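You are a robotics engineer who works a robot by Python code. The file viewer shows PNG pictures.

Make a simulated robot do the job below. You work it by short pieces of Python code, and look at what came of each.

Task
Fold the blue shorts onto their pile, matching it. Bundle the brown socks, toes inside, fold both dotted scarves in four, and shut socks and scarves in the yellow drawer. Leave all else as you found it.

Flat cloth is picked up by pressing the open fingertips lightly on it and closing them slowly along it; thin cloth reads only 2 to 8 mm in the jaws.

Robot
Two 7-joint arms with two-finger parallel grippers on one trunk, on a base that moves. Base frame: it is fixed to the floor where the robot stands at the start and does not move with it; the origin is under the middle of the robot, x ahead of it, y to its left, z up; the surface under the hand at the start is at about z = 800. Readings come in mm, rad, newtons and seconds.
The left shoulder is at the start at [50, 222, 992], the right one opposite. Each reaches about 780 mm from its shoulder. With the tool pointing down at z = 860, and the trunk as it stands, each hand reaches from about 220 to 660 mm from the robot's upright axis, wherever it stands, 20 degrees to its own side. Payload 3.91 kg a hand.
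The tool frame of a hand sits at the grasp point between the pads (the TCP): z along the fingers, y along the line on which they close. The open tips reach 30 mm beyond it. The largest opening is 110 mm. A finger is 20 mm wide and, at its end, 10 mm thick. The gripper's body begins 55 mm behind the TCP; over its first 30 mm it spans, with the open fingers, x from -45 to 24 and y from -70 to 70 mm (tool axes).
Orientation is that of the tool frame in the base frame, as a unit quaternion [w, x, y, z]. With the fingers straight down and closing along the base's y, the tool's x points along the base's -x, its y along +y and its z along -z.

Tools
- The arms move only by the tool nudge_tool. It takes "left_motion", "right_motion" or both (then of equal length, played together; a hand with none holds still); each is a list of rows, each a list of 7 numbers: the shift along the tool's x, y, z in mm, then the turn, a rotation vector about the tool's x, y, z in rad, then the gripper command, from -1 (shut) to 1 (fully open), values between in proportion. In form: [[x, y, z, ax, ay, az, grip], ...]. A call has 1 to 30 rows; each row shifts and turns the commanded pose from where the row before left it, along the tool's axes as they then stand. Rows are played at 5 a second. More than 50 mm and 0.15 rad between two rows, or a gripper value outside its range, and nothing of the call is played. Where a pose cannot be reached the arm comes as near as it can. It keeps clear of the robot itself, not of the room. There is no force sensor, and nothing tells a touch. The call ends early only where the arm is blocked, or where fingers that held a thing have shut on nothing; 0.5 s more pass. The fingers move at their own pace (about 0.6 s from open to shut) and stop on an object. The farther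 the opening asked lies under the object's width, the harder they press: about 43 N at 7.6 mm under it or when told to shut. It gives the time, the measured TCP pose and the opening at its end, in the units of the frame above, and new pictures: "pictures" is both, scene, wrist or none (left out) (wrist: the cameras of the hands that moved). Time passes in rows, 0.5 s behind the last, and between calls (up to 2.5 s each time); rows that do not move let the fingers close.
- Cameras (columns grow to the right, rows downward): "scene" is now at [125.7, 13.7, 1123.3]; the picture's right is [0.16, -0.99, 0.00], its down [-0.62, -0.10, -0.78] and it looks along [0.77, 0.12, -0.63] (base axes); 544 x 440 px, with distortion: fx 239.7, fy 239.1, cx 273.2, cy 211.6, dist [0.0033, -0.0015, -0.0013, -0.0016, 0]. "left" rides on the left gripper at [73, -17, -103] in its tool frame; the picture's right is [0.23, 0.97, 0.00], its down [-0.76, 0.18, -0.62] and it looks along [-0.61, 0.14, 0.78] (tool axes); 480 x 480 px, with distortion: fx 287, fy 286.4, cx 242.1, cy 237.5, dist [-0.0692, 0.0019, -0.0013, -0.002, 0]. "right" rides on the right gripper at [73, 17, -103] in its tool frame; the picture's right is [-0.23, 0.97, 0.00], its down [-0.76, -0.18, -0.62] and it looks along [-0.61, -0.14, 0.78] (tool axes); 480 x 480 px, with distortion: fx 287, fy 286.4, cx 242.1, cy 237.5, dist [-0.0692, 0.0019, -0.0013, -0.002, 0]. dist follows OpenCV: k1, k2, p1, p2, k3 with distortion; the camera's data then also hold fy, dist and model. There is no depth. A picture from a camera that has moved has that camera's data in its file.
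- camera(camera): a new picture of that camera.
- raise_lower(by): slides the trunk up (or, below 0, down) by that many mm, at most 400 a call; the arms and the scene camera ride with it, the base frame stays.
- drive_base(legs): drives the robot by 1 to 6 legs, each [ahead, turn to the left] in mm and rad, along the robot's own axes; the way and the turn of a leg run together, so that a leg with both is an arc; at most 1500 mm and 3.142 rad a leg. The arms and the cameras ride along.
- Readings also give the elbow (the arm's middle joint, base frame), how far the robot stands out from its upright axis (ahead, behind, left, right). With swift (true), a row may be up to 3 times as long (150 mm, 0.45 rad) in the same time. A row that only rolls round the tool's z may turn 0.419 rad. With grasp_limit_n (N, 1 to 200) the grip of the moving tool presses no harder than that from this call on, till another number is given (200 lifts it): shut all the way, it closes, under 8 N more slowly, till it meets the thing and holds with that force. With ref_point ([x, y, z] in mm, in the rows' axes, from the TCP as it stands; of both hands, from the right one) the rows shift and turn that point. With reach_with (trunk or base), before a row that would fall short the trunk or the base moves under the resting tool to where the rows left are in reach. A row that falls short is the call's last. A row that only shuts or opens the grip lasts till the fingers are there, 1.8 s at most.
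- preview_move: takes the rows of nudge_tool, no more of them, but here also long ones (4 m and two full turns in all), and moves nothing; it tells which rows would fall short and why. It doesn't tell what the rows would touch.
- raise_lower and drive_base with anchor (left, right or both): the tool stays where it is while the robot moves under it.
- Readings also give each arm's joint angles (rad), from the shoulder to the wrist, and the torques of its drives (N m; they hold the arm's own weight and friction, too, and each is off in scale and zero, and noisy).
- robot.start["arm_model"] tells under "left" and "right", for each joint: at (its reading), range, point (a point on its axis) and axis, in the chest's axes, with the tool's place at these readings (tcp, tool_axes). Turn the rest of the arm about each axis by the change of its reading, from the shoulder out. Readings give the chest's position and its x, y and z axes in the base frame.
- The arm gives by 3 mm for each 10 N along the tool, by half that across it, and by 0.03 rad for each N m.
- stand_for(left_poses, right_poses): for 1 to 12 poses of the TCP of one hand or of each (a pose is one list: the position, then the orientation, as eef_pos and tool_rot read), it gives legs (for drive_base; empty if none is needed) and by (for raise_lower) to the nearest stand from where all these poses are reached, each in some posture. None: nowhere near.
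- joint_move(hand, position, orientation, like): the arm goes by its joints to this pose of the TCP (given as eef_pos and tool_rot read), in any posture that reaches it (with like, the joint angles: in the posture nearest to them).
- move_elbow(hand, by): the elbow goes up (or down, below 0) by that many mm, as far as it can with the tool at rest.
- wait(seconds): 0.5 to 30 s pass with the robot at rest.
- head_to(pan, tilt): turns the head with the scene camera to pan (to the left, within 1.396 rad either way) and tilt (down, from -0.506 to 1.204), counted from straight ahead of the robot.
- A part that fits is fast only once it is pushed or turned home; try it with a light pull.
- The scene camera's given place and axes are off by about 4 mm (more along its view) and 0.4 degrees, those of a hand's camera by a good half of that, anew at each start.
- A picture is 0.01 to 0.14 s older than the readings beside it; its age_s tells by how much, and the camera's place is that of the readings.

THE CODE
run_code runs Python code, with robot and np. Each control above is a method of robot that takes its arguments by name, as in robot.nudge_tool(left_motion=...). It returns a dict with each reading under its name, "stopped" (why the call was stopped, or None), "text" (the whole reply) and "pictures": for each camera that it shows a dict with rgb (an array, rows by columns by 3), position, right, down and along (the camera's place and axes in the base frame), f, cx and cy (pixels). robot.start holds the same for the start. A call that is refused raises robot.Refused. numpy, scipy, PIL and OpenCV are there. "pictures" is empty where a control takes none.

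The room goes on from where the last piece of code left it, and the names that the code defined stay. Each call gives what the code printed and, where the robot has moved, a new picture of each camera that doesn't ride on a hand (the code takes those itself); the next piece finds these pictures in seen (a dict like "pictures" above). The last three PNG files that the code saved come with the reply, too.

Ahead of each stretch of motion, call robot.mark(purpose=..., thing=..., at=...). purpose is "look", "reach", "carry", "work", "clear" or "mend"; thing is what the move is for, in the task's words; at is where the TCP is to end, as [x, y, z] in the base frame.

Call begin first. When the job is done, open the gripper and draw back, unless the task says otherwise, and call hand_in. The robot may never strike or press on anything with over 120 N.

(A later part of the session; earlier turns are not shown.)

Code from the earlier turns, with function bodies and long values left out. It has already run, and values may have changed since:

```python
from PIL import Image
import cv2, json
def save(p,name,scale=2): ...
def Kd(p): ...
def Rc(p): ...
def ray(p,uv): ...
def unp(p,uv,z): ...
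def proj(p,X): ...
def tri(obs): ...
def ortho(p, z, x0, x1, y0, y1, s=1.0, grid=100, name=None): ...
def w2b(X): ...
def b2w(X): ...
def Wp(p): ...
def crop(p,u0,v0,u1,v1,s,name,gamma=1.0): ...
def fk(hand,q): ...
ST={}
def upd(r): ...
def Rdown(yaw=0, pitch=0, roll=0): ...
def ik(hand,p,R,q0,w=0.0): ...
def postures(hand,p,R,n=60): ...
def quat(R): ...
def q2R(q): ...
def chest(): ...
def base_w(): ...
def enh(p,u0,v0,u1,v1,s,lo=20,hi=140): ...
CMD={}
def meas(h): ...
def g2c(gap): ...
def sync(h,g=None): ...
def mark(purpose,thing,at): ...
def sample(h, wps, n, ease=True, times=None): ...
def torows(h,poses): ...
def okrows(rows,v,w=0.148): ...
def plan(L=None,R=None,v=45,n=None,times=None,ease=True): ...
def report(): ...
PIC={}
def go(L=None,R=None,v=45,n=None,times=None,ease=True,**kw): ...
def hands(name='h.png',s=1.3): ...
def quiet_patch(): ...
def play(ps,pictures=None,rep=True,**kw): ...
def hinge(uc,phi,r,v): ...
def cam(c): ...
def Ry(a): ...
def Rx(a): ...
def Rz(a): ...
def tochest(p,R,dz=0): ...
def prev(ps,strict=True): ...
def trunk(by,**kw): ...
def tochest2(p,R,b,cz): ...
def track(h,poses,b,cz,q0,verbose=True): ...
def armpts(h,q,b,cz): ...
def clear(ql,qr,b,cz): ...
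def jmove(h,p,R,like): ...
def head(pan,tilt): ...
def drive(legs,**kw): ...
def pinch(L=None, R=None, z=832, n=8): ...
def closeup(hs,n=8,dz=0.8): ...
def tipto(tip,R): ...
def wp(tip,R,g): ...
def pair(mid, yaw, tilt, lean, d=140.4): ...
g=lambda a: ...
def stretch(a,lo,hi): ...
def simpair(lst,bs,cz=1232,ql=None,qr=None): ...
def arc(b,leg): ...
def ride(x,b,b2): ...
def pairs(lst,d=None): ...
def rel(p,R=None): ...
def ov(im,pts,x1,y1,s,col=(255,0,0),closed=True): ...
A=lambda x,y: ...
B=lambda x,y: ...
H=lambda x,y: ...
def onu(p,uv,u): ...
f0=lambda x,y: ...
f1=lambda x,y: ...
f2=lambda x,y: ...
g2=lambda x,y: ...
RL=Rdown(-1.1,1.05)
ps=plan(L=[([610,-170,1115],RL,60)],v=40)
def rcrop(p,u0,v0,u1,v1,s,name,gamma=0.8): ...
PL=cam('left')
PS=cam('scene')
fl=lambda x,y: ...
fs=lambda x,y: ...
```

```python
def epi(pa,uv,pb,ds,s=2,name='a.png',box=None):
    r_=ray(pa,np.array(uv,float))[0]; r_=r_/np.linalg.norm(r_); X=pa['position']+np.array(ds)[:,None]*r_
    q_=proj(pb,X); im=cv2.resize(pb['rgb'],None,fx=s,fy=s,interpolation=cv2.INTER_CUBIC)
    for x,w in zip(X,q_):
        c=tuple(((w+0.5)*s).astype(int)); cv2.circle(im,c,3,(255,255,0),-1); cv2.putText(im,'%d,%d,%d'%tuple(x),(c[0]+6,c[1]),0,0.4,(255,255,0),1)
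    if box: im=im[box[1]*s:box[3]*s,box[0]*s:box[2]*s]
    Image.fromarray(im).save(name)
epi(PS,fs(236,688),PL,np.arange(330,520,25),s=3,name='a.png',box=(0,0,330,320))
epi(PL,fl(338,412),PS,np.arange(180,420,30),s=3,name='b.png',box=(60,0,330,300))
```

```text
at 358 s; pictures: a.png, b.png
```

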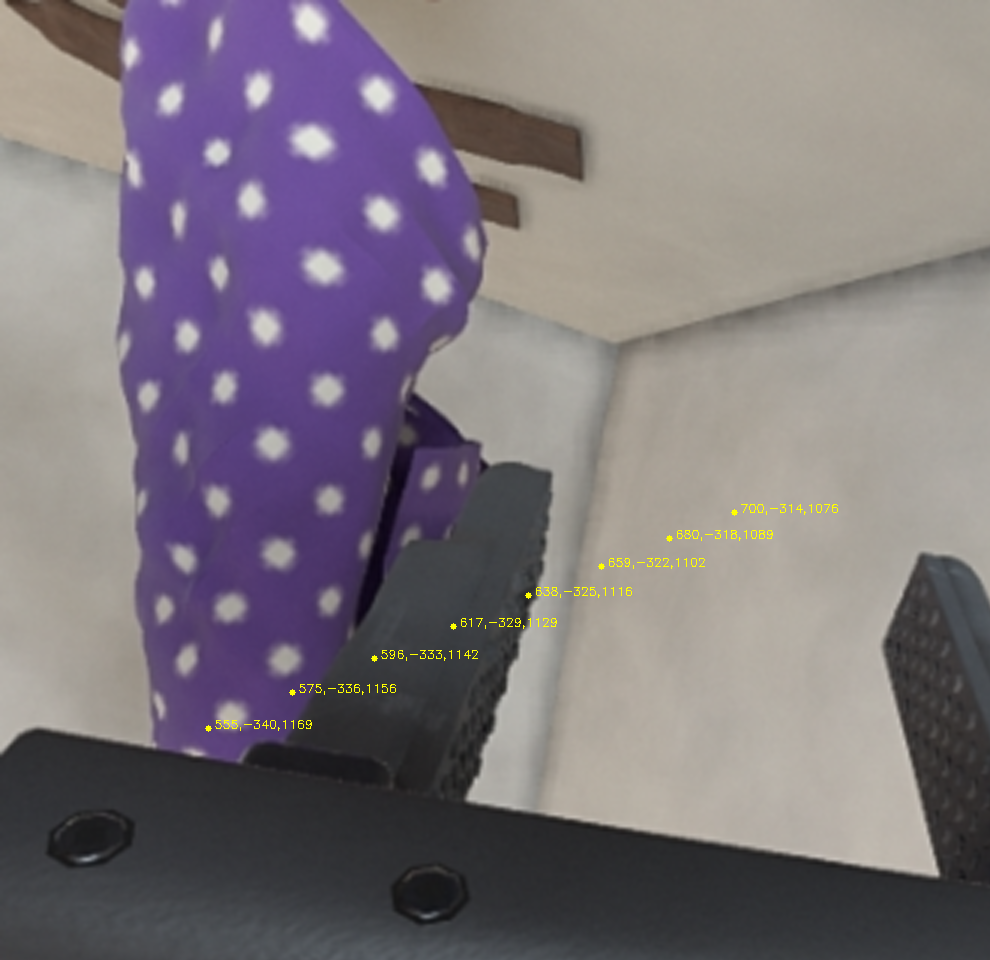

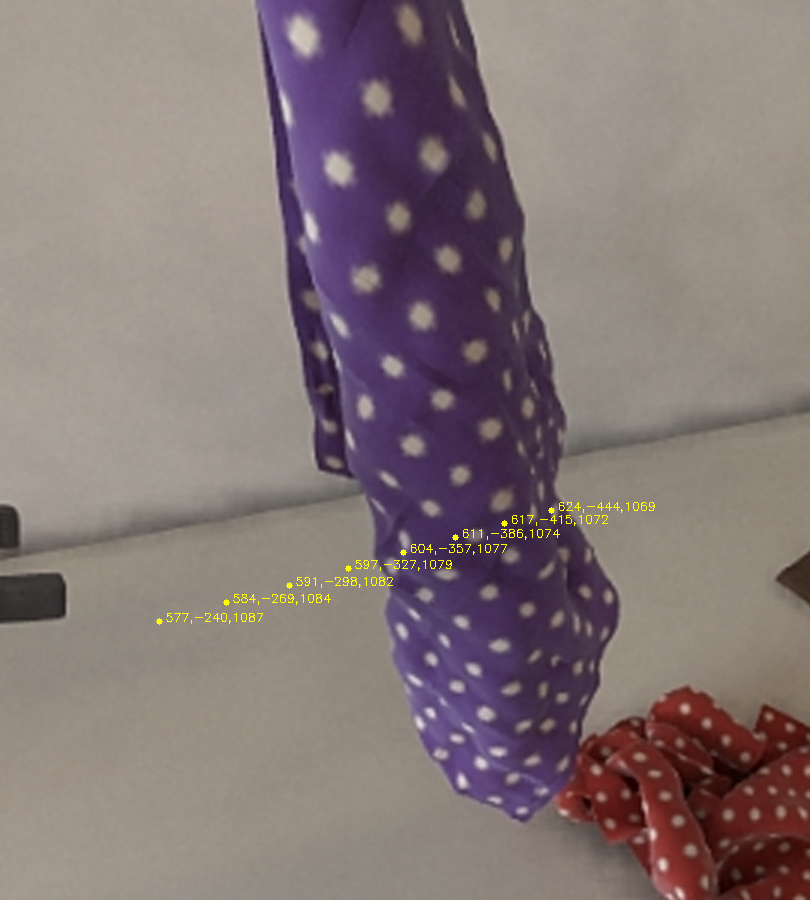

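```python
RL=Rdown(-1.35,1.15)
ps=plan(L=[wp([612,-262,1158],RL,56)],v=30); prev(ps); play(ps)
PL=cam('left'); crop(PL,0,0,480,300,2,'a.png',0.8); PS=cam('scene'); rcrop(PS,100,80,220,190,8,'b.png')
```

```text
5 rows: every row is in reach
left [ 605.9 -235.3 1170.5] err [-0.1 -0.   0.2] rot err 0.003 gap 57.0 q [ 1.48  1.19 -1.4   1.97  2.36 -0.75 -0.88] elb [ 353.  124. 1220.]
right [ 574.6 -408.2 1501. ] err [ 0.1 -0.1  0. ] rot err 0.003 gap 1.8 q [ 1.99  0.39 -0.79  1.82  1.09 -1.64  0.87] elb [ 459. -693. 1356.]
base [ 164.84 -363.1    -0.02] chest z 1228.9 t 359.0
at 359 s; pictures: scene, a.png, b.png
```

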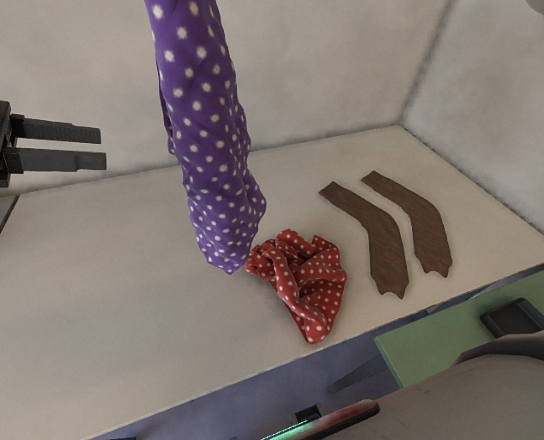

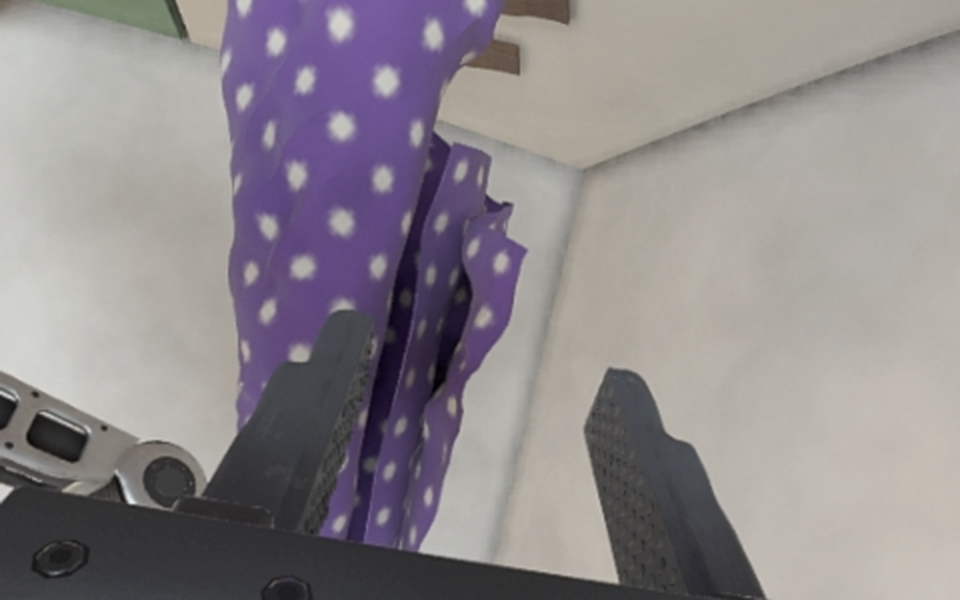

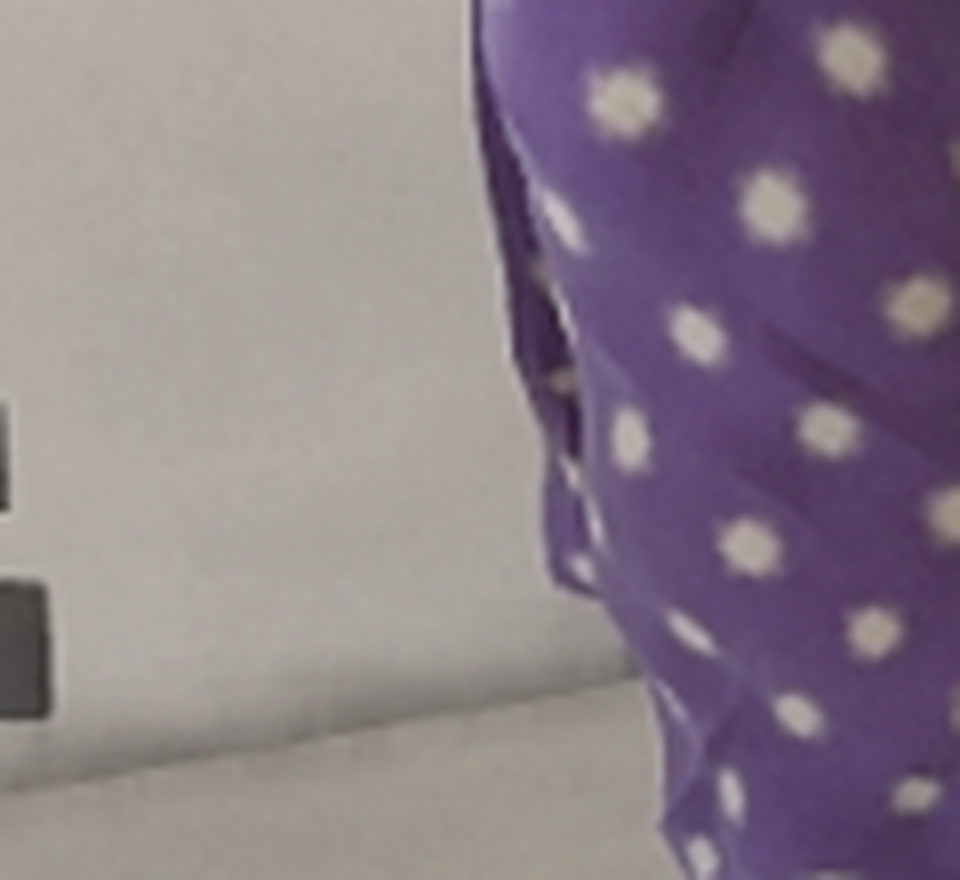

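```python
fs=lambda x,y:np.array([100+x/8-0.5,80+y/8-0.5])
for nm,a,b in [('corner',(527,250),(555,585)),('dot1',(501,262),(580,568)),('dot2',(484,317),(570,470))]:
    print(nm,tri([(PL,g2(*a)),(PS,fs(*b))]))
PL=cam('left'); PS=cam('scene'); rcrop(PL,170,40,300,280,4,'a.png'); rcrop(PS,100,80,220,190,8,'b.png')
```

```text
corner (array([ 643.14, -331.35, 1114.32]), [array([1.4, 4.4]), array([0.8, 2. ])])
dot1 (array([ 636.56, -338.02, 1120.59]), [array([1.6, 5. ]), array([0.9, 2.4])])
dot2 (array([ 635.82, -342.97, 1141.99]), [array([1.4, 4.7]), array([1.1, 2.5])])
at 359 s; pictures: a.png, b.png
```

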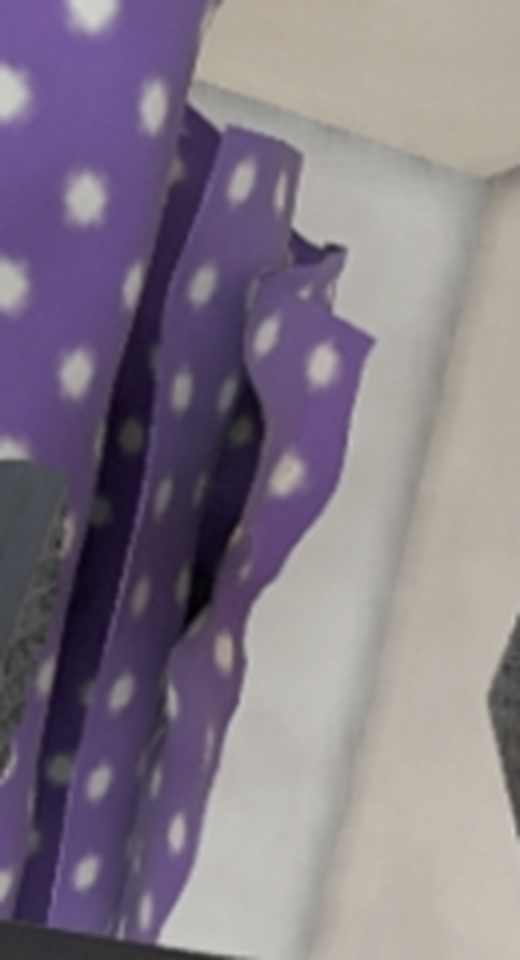

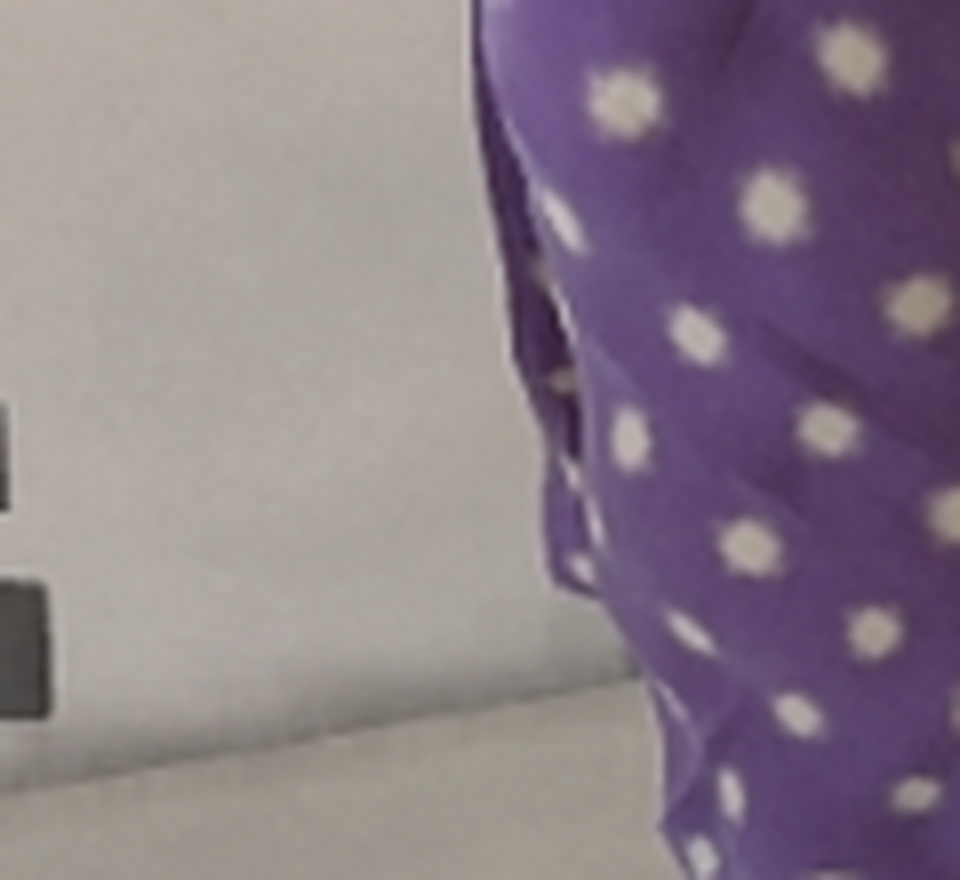

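```python
RL=Rdown(-1.52,1.15); zt=RL[:,2]
tipL=np.array([636,-351,1117.])
ps=plan(L=[wp(tipL-45*zt,RL,44),wp(tipL,RL,44)],v=25); prev(ps); play(ps)
PL=cam('left'); crop(PL,0,0,480,300,2,'a.png',0.8); PS=cam('scene'); rcrop(PS,100,80,220,190,8,'b.png')
```

```text
6 rows: every row is in reach
left [ 633.9 -323.9 1128.7] err [-0.7 -0.3 -0.6] rot err 0.006 gap 44.8 q [ 1.41  0.85 -1.43  1.75  2.35 -0.75 -1.  ] elb [ 433.   64. 1198.]
right [ 574.4 -408.2 1501.1] err [-0.1 -0.   0.1] rot err 0.000 gap 1.8 q [ 1.99  0.39 -0.79  1.82  1.09 -1.64  0.87] elb [ 459. -693. 1356.]
base [ 164.84 -363.1    -0.02] chest z 1228.9 t 360.6
at 361 s; pictures: scene, a.png, b.png
```

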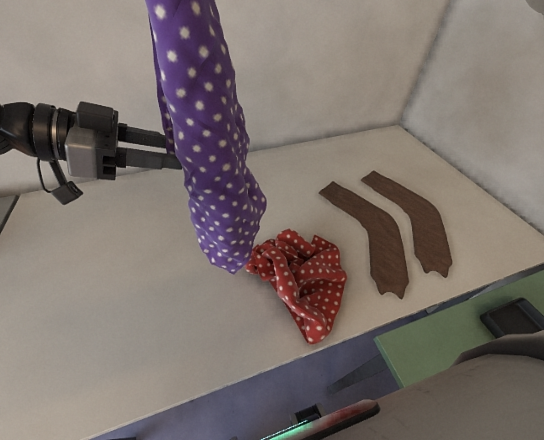

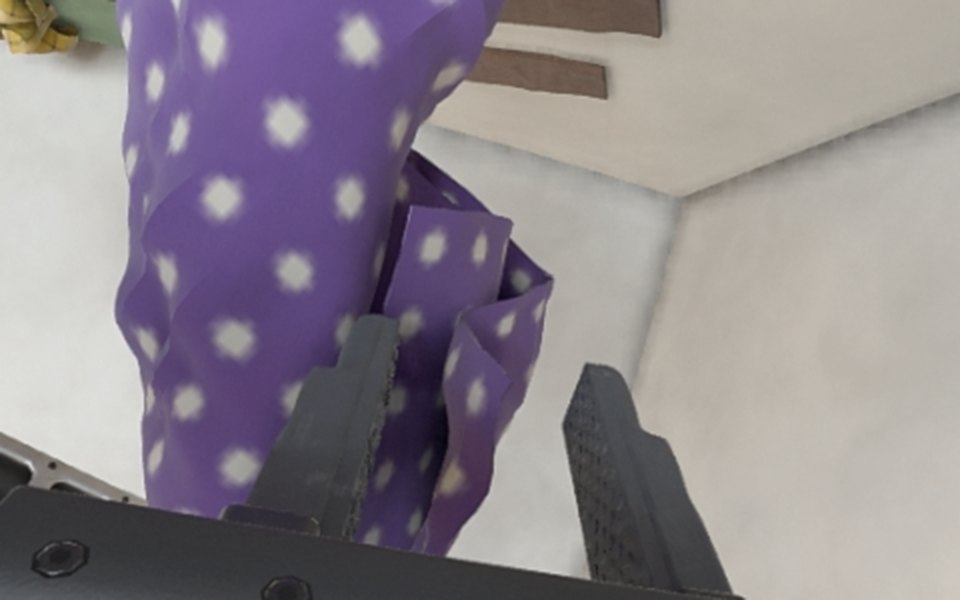

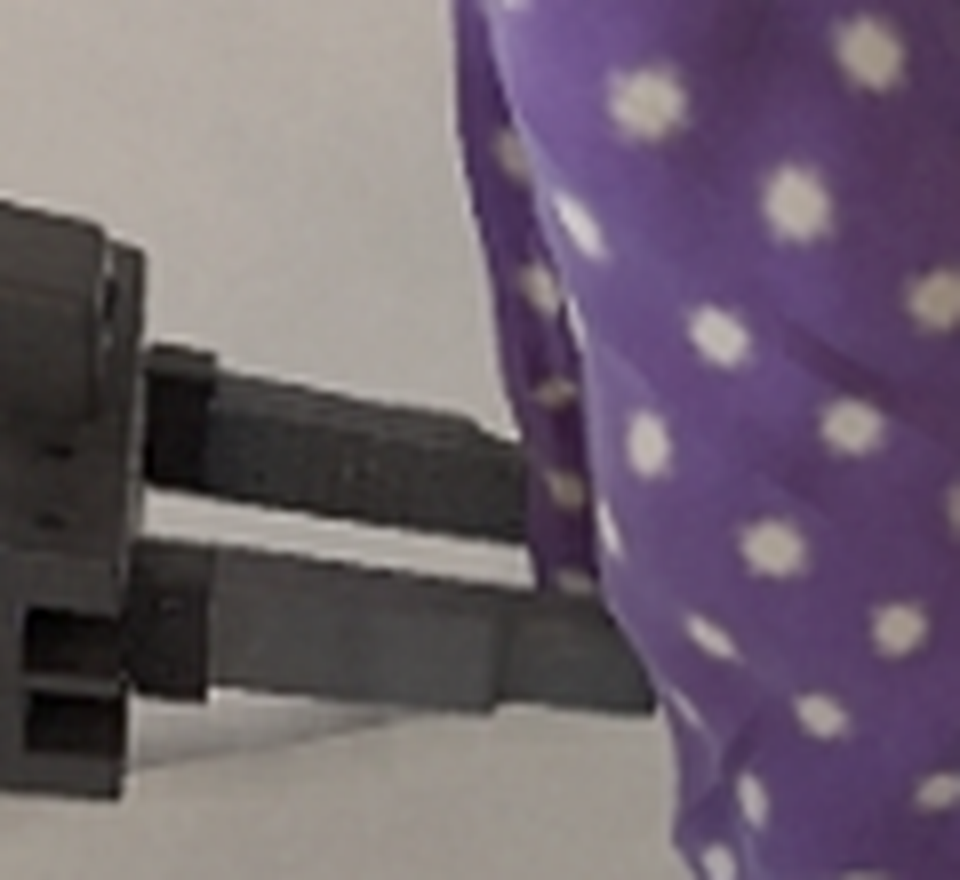

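```python
go(L=[(None,None,0)],n=1)
PL=cam('left'); crop(PL,0,0,480,300,2,'a.png',0.8)
b=base_w()
def RLf(t,yaw=-np.pi/2): return Ry(-t)@Rdown(yaw)
def RRf(t,yaw=np.pi/2): return Ry(-t)@Rdown(yaw)
Lw=[wp([680,-90,1280],Ry(-0.5)@Rdown(-1.5,0.6),None),wp([760,135,1270],RLf(0.9),None),wp([850,135,1220],RLf(0.95),None),wp([650,135,1000],RLf(0.6),None),wp([410,135,810],RLf(0.1),None)]
Rw=[wp([660,-320,1440],Ry(-1.1)@Rdown(0.7,0.3),None),wp([760,-233,1270],Ry(-0.9)@Rdown(1.2,0.35),None),wp([850,-233,1220],Ry(-0.95)@Rdown(1.2,0.35),None),wp([650,-233,1000],Ry(-0.6)@Rdown(1.2,0.35),None),wp([410,-233,810],Ry(-0.0)@Rdown(1.2,0.35),None)]
_=track('left',[(w[0],w[1]) for w in Lw],b,1229,ST['left_joint angles'])
_=track('right',[(w[0],w[1]) for w in Rw],b,1229,ST['right_joint angles'])
```

```text
left [ 634.1 -323.5 1129.5] err [-0.5  0.2  0.2] rot err 0.002 gap 1.8 q [ 1.41  0.85 -1.43  1.75  2.35 -0.75 -1.  ] elb [ 432.   64. 1198.]
right [ 574.5 -408.1 1501. ] err [0. 0. 0.] rot err 0.003 gap 1.8 q [ 1.99  0.39 -0.79  1.82  1.09 -1.64  0.87] elb [ 459. -693. 1356.]
base [ 164.84 -363.1    -0.02] chest z 1228.9 t 361.4
left [ 667.  -73. 1301.] [ 1.91  1.14 -1.33  1.5   2.03 -1.41 -1.15] m 0.60 e 0.0 0.00 elb [ 356.  118. 1281.] wr [ 585.   34. 1435.]
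left [ 737.  135. 1289.] [ 1.92  1.23 -1.43  1.28  1.49 -1.16 -1.51] m 0.85 e 0.0 0.00 elb [ 332.  131. 1272.] wr [ 588.  135. 1407.]
left [ 826.  135. 1237.] [ 1.76  1.   -1.43  0.91  1.54 -0.92 -1.66] m 0.88 e 0.0 0.00 elb [ 398.   94. 1265.] wr [ 671.  135. 1348.]
left [ 633.  135. 1025.] [ 1.52  1.58 -1.67  1.7   1.44 -0.83 -1.38] m 0.81 e 0.0 0.00 elb [ 241.  156. 1226.] wr [ 526.  135. 1182.]
left [407. 135. 840.] [ 1.23  1.76 -2.03  1.86  1.34 -0.7  -1.36] m 0.54 e 0.0 0.00 elb [ 185.  155. 1233.] wr [ 388.  135. 1029.]
right [ 631. -326. 1447.] [ 2.07  0.18 -1.18  1.68  0.83 -1.59  0.56] m 0.42 e 0.0 0.00 elb [ 467. -626. 1377.] wr [ 450. -362. 1491.]
right [ 736. -243. 1285.] [ 1.82 -0.   -1.38  1.31  0.88 -1.2   0.05] m 0.40 e 0.0 0.00 elb [ 499. -570. 1305.] wr [ 581. -303. 1377.]
right [ 825. -243. 1233.] [ 1.7  -0.12 -1.45  0.91  0.83 -0.9  -0.12] m 0.28 e 0.0 0.00 elb [ 502. -536. 1270.] wr [ 666. -303. 1318.]
right [ 631. -243. 1021.] [ 1.37  0.07 -1.62  1.69  0.62 -1.25  0.45] m 0.47 e 0.0 0.00 elb [ 503. -591. 1170.] wr [ 511. -303. 1155.]
right [ 406. -243.  838.] [ 0.94  0.04 -1.81  1.81  0.67 -1.23  0.7 ] m 0.44 e 0.0 0.00 elb [ 449. -582. 1049.] wr [ 383. -303. 1017.]
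at 362 s; pictures: scene, a.png
```

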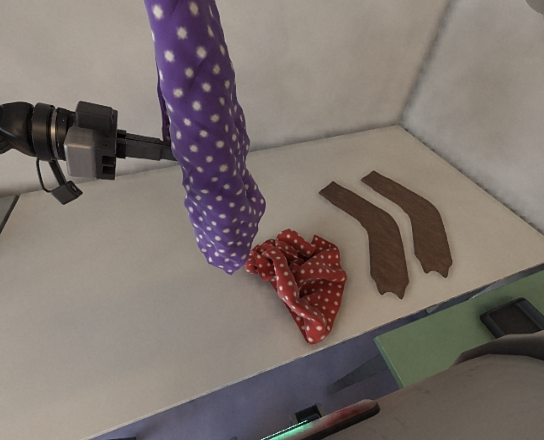

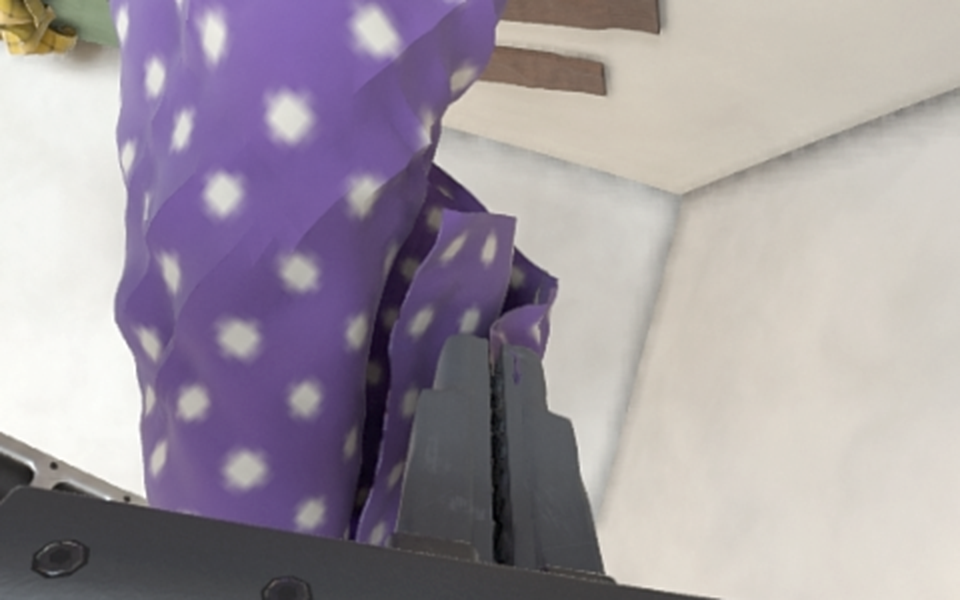

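```python
mark('work','dotted scarf (purple)',[740,110,1290])
Lw=[wp([680,-110,1285],Ry(-0.5)@Rdown(-1.5,0.6),None),wp([760,115,1275],Ry(-0.9)@Rdown(-1.3),None)]
Rw=[wp([660,-330,1440],Ry(-1.1)@Rdown(0.7,0.3),None),wp([760,-248,1275],Ry(-0.9)@Rdown(1.2,0.35),None)]
ps=plan(L=Lw,R=Rw,v=40)
print([int(np.linalg.norm((a[0]+24*a[1][:,2])-(c[0]+30*c[1][:,2]))) for a,c in zip(ps['left'],ps['right'])])
prev(ps); play(ps)
head(0.3,0.6); save(PIC['scene'],'s.png',2); hands('h.png')
```

```text
[367, 341, 311, 285, 263, 247, 239, 238, 242, 250, 261, 276, 293, 313, 337, 354, 363]
17 rows: right hand would fall short: row 6, 7, 8 (row 6: the arm would meet the robot's body; short by 4.0 mm and 0.017 rad; another posture of the arm reaches the last pose; with reach_with the robot looks for a place from which the rows are in reach)
Traceback (most recent call last):
  File "code111", line 6, in <module>
    prev(ps); play(ps)
    ~~~~^^^^
  File "code25", line 13, in prev
    if strict and not ok: raise Exception('preview short')
                          ^^^^^^^^^^^^^^^^^^^^^^^^^^^^^^^^
Exception: preview short
at 362 s; pictures: scene
```

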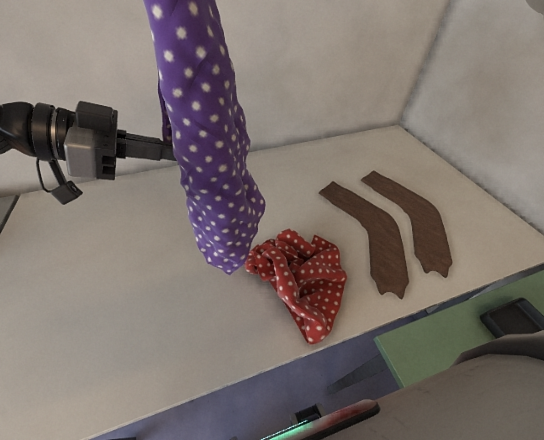

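```python
Lw=[wp([720,-110,1280],Ry(-0.5)@Rdown(-1.5,0.6),None),wp([780,115,1275],Ry(-0.9)@Rdown(-1.3),None)]
Rw=[wp([730,-350,1430],Ry(-1.0)@Rdown(0.7,0.35),None),wp([780,-248,1275],Ry(-0.9)@Rdown(1.2,0.35),None)]
ps=plan(L=Lw,R=Rw,v=40)
print([int(np.linalg.norm((a[0]+24*a[1][:,2])-(c[0]+30*c[1][:,2]))) for a,c in zip(ps['left'],ps['right'])])
prev(ps); play(ps)
head(0.3,0.6); save(PIC['scene'],'s.png',2); hands('h.png')
```

```text
[366, 341, 312, 288, 268, 255, 249, 250, 255, 264, 276, 289, 304, 322, 341, 356, 363]
17 rows: every row is in reach
left [ 757.1  114.3 1293.7] err [ 0.6 -0.7  0.1] rot err 0.006 gap 1.8 q [ 1.98  1.16 -1.52  1.23  1.51 -1.13 -1.21] elb [ 350.  120. 1284.]
right [ 754.2 -254.5 1288.9] err [-1.4  3.1 -0.7] rot err 0.016 gap 1.8 q [ 1.79  0.01 -1.34  1.25  0.89 -1.16 -0.04] elb [ 501. -576. 1298.]
base [ 164.84 -363.1    -0.02] chest z 1228.7 t 365.9
at 368 s; pictures: scene, s.png, h.png
```

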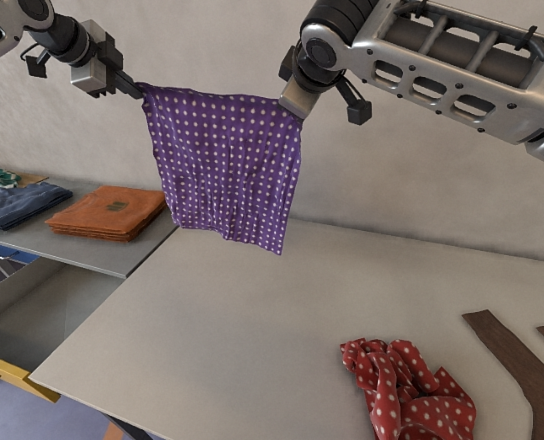

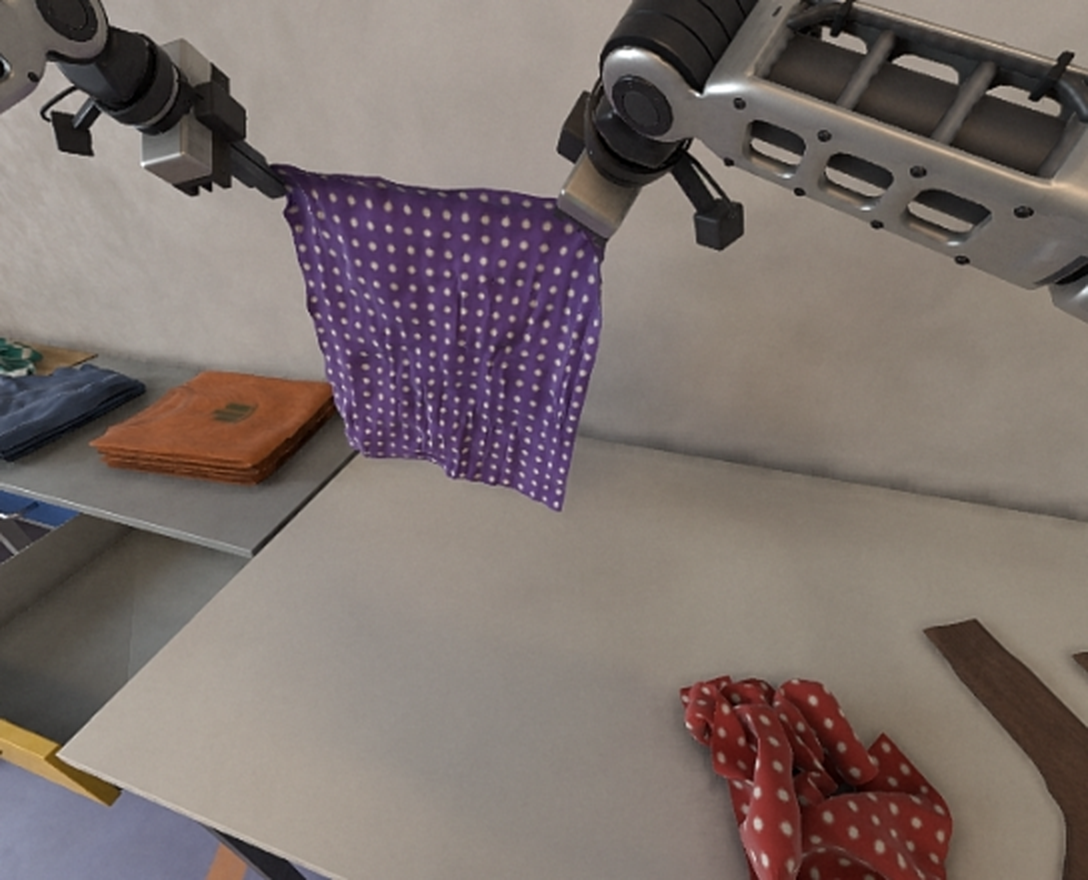

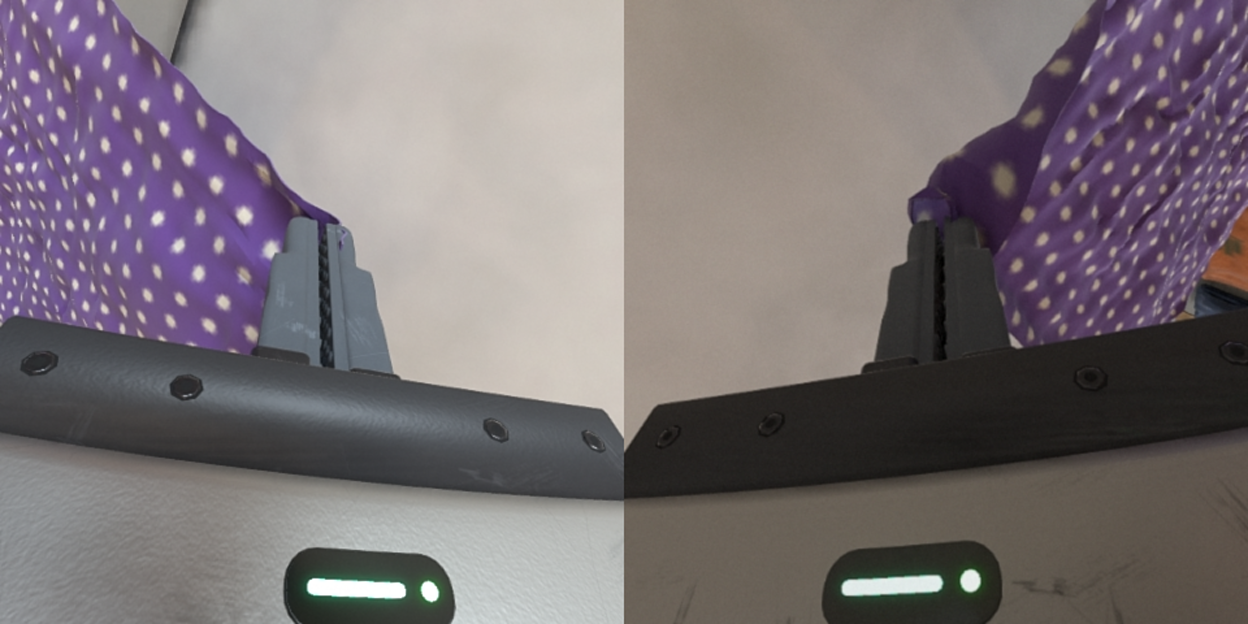

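```python
PS=PIC['scene']; PRr=PIC['right']; PLl=PIC['left']
rcrop(PRr,170,0,400,290,4,'a.png',0.65); rcrop(PS,120,60,330,270,5,'b.png',0.8)
for uv in [(281,255),(178,227),(143,83),(301,122),(228,238)]:
    r_=ray(PS,np.array(uv,float))[0]; t=(780-PS['position'][0])/r_[0]; print(uv,(PS['position']+t*r_).round())
```

```text
(281, 255) [ 780. -220.  868.]
(178, 227) [780. 116. 897.]
(143, 83) [ 780.   99. 1301.]
(301, 122) [ 780. -254. 1244.]
(228, 238) [780. -55. 893.]
at 368 s; pictures: a.png, b.png
```

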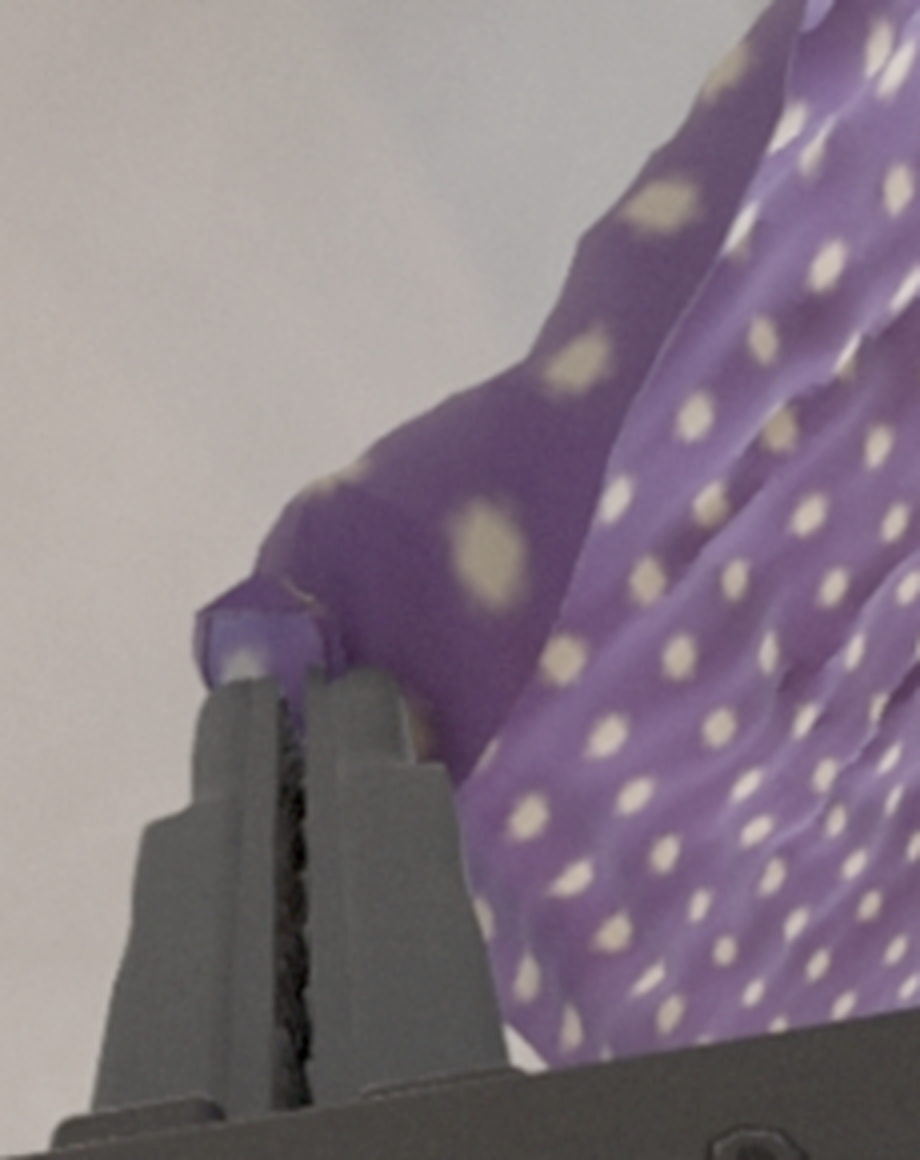

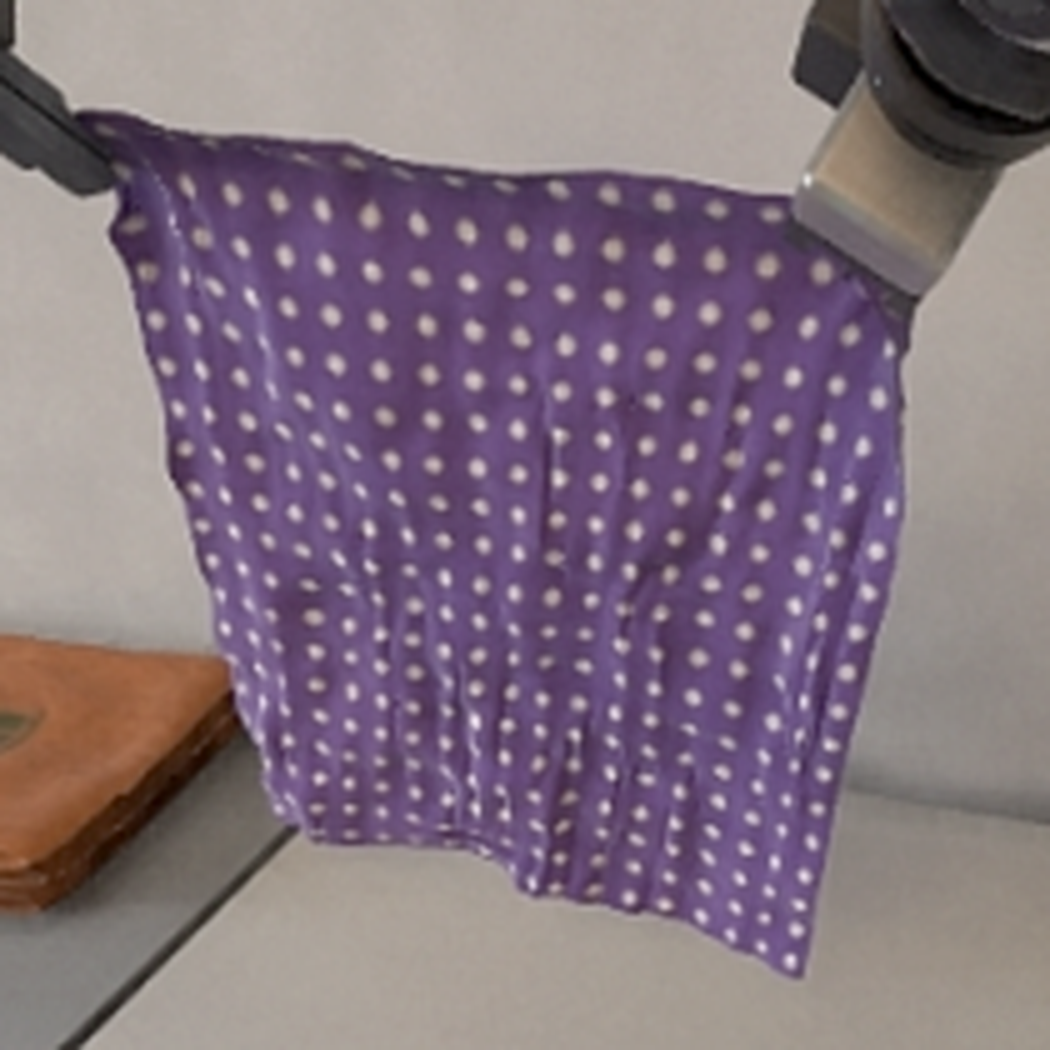

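```python
report()
b=base_w()
def Lp(u,v,z,t,lean=0,yaw=-1.3): return wp([u,v,z],Rx(lean)@Ry(-t)@Rdown(yaw),None)
def Rp(u,v,z,t): return wp([u,v,z],Ry(-t)@Rdown(1.2,0.35),None)
for vl in (110,80):
    vr=vl-358
    Lw=[Lp(880,vl,1230,1.1),Lp(830,vl,1150,1.0),Lp(650,vl,985,0.6,0.2),Lp(500,vl,850,0.2,0.35),Lp(435,vl,811,0.05,0.35)]
    Rw=[Rp(880,vr,1230,1.1),Rp(830,vr,1150,1.0),Rp(650,vr,985,0.6),Rp(500,vr,850,0.2),Rp(435,vr,811,0.0)]
    _=track('left',[(w[0],w[1]) for w in Lw],b,1229,ST['left_joint angles'])
    _=track('right',[(w[0],w[1]) for w in Rw],b,1229,ST['right_joint angles'])
```

```text
left [ 757.   114.2 1293.2] err [ 0.5 -0.8 -0.4] rot err 0.004 gap 1.8 q [ 1.98  1.16 -1.52  1.24  1.5  -1.13 -1.2 ] elb [ 350.  120. 1284.]
right [ 754.4 -254.6 1288.7] err [-1.2  3.  -0.9] rot err 0.016 gap 1.8 q [ 1.79  0.01 -1.34  1.26  0.89 -1.16 -0.04] elb [ 501. -576. 1298.]
base [ 164.84 -363.1    -0.02] chest z 1228.7 t 367.4
left [ 853.  110. 1244.] [ 1.75  0.97 -1.5   0.95  1.53 -0.71 -1.3 ] m 0.92 e 0.0 0.00 elb [ 404.   90. 1263.] wr [ 684.  110. 1330.]
left [ 805.  110. 1166.] [ 1.66  1.17 -1.57  1.26  1.43 -0.67 -1.12] m 1.00 e 0.0 0.00 elb [ 358.  122. 1242.] wr [ 645.  110. 1269.]
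left [ 633.  105. 1009.] [ 1.51  1.53 -1.73  1.86  1.04 -0.89 -0.79] m 0.65 e 0.0 0.00 elb [ 255.  154. 1224.] wr [ 526.   74. 1163.]
left [494. 100. 878.] [ 1.29  1.54 -1.94  2.02  0.78 -1.07 -0.5 ] m 0.49 e 0.0 0.00 elb [ 249.  155. 1214.] wr [ 456.   36. 1053.]
left [434. 100. 839.] [ 1.2   1.54 -2.02  2.03  0.77 -1.08 -0.43] m 0.49 e 0.0 0.00 elb [ 247.  155. 1211.] wr [ 424.   35. 1017.]
right [ 853. -258. 1239.] [ 1.67 -0.1  -1.46  0.87  0.66 -0.77 -0.09] m 0.30 e 0.0 0.00 elb [ 504. -541. 1259.] wr [ 683. -318. 1299.]
right [ 804. -258. 1162.] [ 1.55  0.01 -1.5   1.19  0.54 -0.91  0.11] m 0.41 e 0.0 0.00 elb [ 509. -574. 1224.] wr [ 641. -318. 1239.]
right [ 631. -258. 1006.] [ 1.32  0.12 -1.61  1.72  0.57 -1.24  0.43] m 0.52 e 0.0 0.00 elb [ 499. -606. 1153.] wr [ 511. -318. 1140.]
right [ 491. -258.  877.] [ 1.04  0.11 -1.73  1.81  0.62 -1.25  0.59] m 0.51 e 0.0 0.00 elb [ 466. -603. 1076.] wr [ 432. -318. 1047.]
right [ 431. -258.  839.] [ 0.94  0.11 -1.76  1.81  0.7  -1.21  0.61] m 0.51 e 0.0 0.00 elb [ 448. -602. 1049.] wr [ 408. -318. 1018.]
left [ 853.   80. 1244.] [ 1.77  0.97 -1.54  1.06  1.42 -0.7  -1.14] m 1.03 e 0.0 0.00 elb [ 403.   90. 1265.] wr [ 684.   80. 1330.]
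left [ 805.   80. 1166.] [ 1.68  1.16 -1.6   1.35  1.32 -0.69 -0.97] m 0.97 e 0.0 0.00 elb [ 360.  120. 1244.] wr [ 645.   80. 1269.]
left [ 633.   75. 1009.] [ 1.53  1.5  -1.75  1.94  0.97 -0.94 -0.68] m 0.58 e 0.0 0.00 elb [ 265.  153. 1224.] wr [ 526.   44. 1163.]
left [494.  70. 878.] [ 1.3   1.49 -1.97  2.08  0.75 -1.14 -0.4 ] m 0.43 e 0.0 0.00 elb [ 264.  152. 1210.] wr [ 456.    6. 1053.]
left [434.  70. 839.] [ 1.22  1.48 -2.04  2.09  0.74 -1.14 -0.33] m 0.43 e 0.0 0.00 elb [ 262.  152. 1205.] wr [ 424.    5. 1017.]
right [ 853. -288. 1239.] [ 1.65  0.01 -1.45  1.    0.65 -0.78 -0.09] m 0.41 e 0.0 0.00 elb [ 508. -573. 1256.] wr [ 683. -348. 1299.]
right [ 804. -288. 1162.] [ 1.53  0.11 -1.48  1.29  0.54 -0.92  0.1 ] m 0.51 e 0.0 0.00 elb [ 509. -604. 1220.] wr [ 641. -348. 1239.]
right [ 631. -288. 1006.] [ 1.3   0.22 -1.59  1.81  0.56 -1.24  0.41] m 0.62 e 0.0 0.00 elb [ 494. -636. 1150.] wr [ 511. -348. 1140.]
right [ 491. -288.  877.] [ 1.03  0.21 -1.72  1.9   0.6  -1.25  0.57] m 0.61 e 0.0 0.00 elb [ 462. -634. 1074.] wr [ 432. -348. 1047.]
right [ 431. -288.  839.] [ 0.93  0.21 -1.75  1.9   0.68 -1.21  0.59] m 0.61 e 0.0 0.00 elb [ 444. -633. 1049.] wr [ 408. -348. 1018.]
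at 368 s; pictures: none, as the robot has not moved
```

```python
vl=100; vr=vl-358
Lw=[Lp(880,vl,1235,1.05),Lp(840,vl,1155,0.85,0.1),Lp(665,vl,990,0.45,0.35),Lp(510,vl,852,0.12,0.5),Lp(440,vl,812,0.0,0.5)]
Rw=[Rp(880,vr,1235,1.1),Rp(840,vr,1155,1.0),Rp(665,vr,990,0.6),Rp(510,vr,852,0.2),Rp(440,vr,812,0.0)]
_=track('left',[(w[0],w[1]) for w in Lw],b,1229,ST['left_joint angles'])
mark('work','dotted scarf (purple)',Lw[-1][0])
ps=plan(L=Lw,R=Rw,v=36,times=[110,200,440,650,740])
print([int(np.linalg.norm((a[0]+30*a[1][:,2])-(c[0]+30*c[1][:,2]))) for a,c in zip(ps['left'],ps['right'])])
prev(ps); play(ps)
PS=cam('scene'); save(PS,'s.png',2); hands('h.png'); ortho(PS,803,300,1000,-500,300,s=1.2,name='o.png')
```

```text
left [ 854.  100. 1250.] [ 1.78  0.94 -1.51  0.93  1.52 -0.78 -1.29] m 0.89 e 0.0 0.00 elb [ 411.   83. 1271.] wr [ 689.  100. 1345.]
left [ 817.   98. 1175.] [ 1.74  1.03 -1.6   1.14  1.4  -0.88 -1.16] m 0.96 e 0.0 0.00 elb [ 390.  101. 1258.] wr [ 675.   86. 1300.]
left [ 652.   91. 1015.] [ 1.6   1.35 -1.78  1.8   1.   -1.17 -0.75] m 0.71 e 0.0 0.00 elb [ 308.  143. 1228.] wr [ 569.   32. 1176.]
left [506.  86. 878.] [ 1.34  1.37 -2.    2.    0.76 -1.3  -0.39] m 0.52 e 0.0 0.00 elb [ 296.  145. 1204.] wr [ 484.   -5. 1044.]
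left [440.  86. 838.] [ 1.24  1.39 -2.08  2.03  0.72 -1.29 -0.28] m 0.48 e 0.0 0.00 elb [ 287.  147. 1197.] wr [ 440.   -6. 1005.]
[362, 361, 359, 358, 357, 357, 358, 358, 358, 358, 357, 357, 357, 357, 357, 357, 357, 357, 357, 357, 357, 358, 358, 358, 358]
25 rows: every row is in reach
left [440.   85.6 838.8] err [0.  0.  0.5] rot err 0.004 gap 1.8 q [ 1.29  1.39 -2.14  2.03  0.72 -1.28 -0.27] elb [ 289.  146. 1199.]
right [ 435.2 -266.6  841.9] err [-1.1  1.   1.7] rot err 0.007 gap 1.8 q [ 0.91  0.14 -1.72  1.83  0.68 -1.23  0.57] elb [ 444. -614. 1044.]
base [ 164.84 -363.1    -0.02] chest z 1229.4 t 373.2
at 373 s; pictures: scene, s.png, h.png, o.png
```

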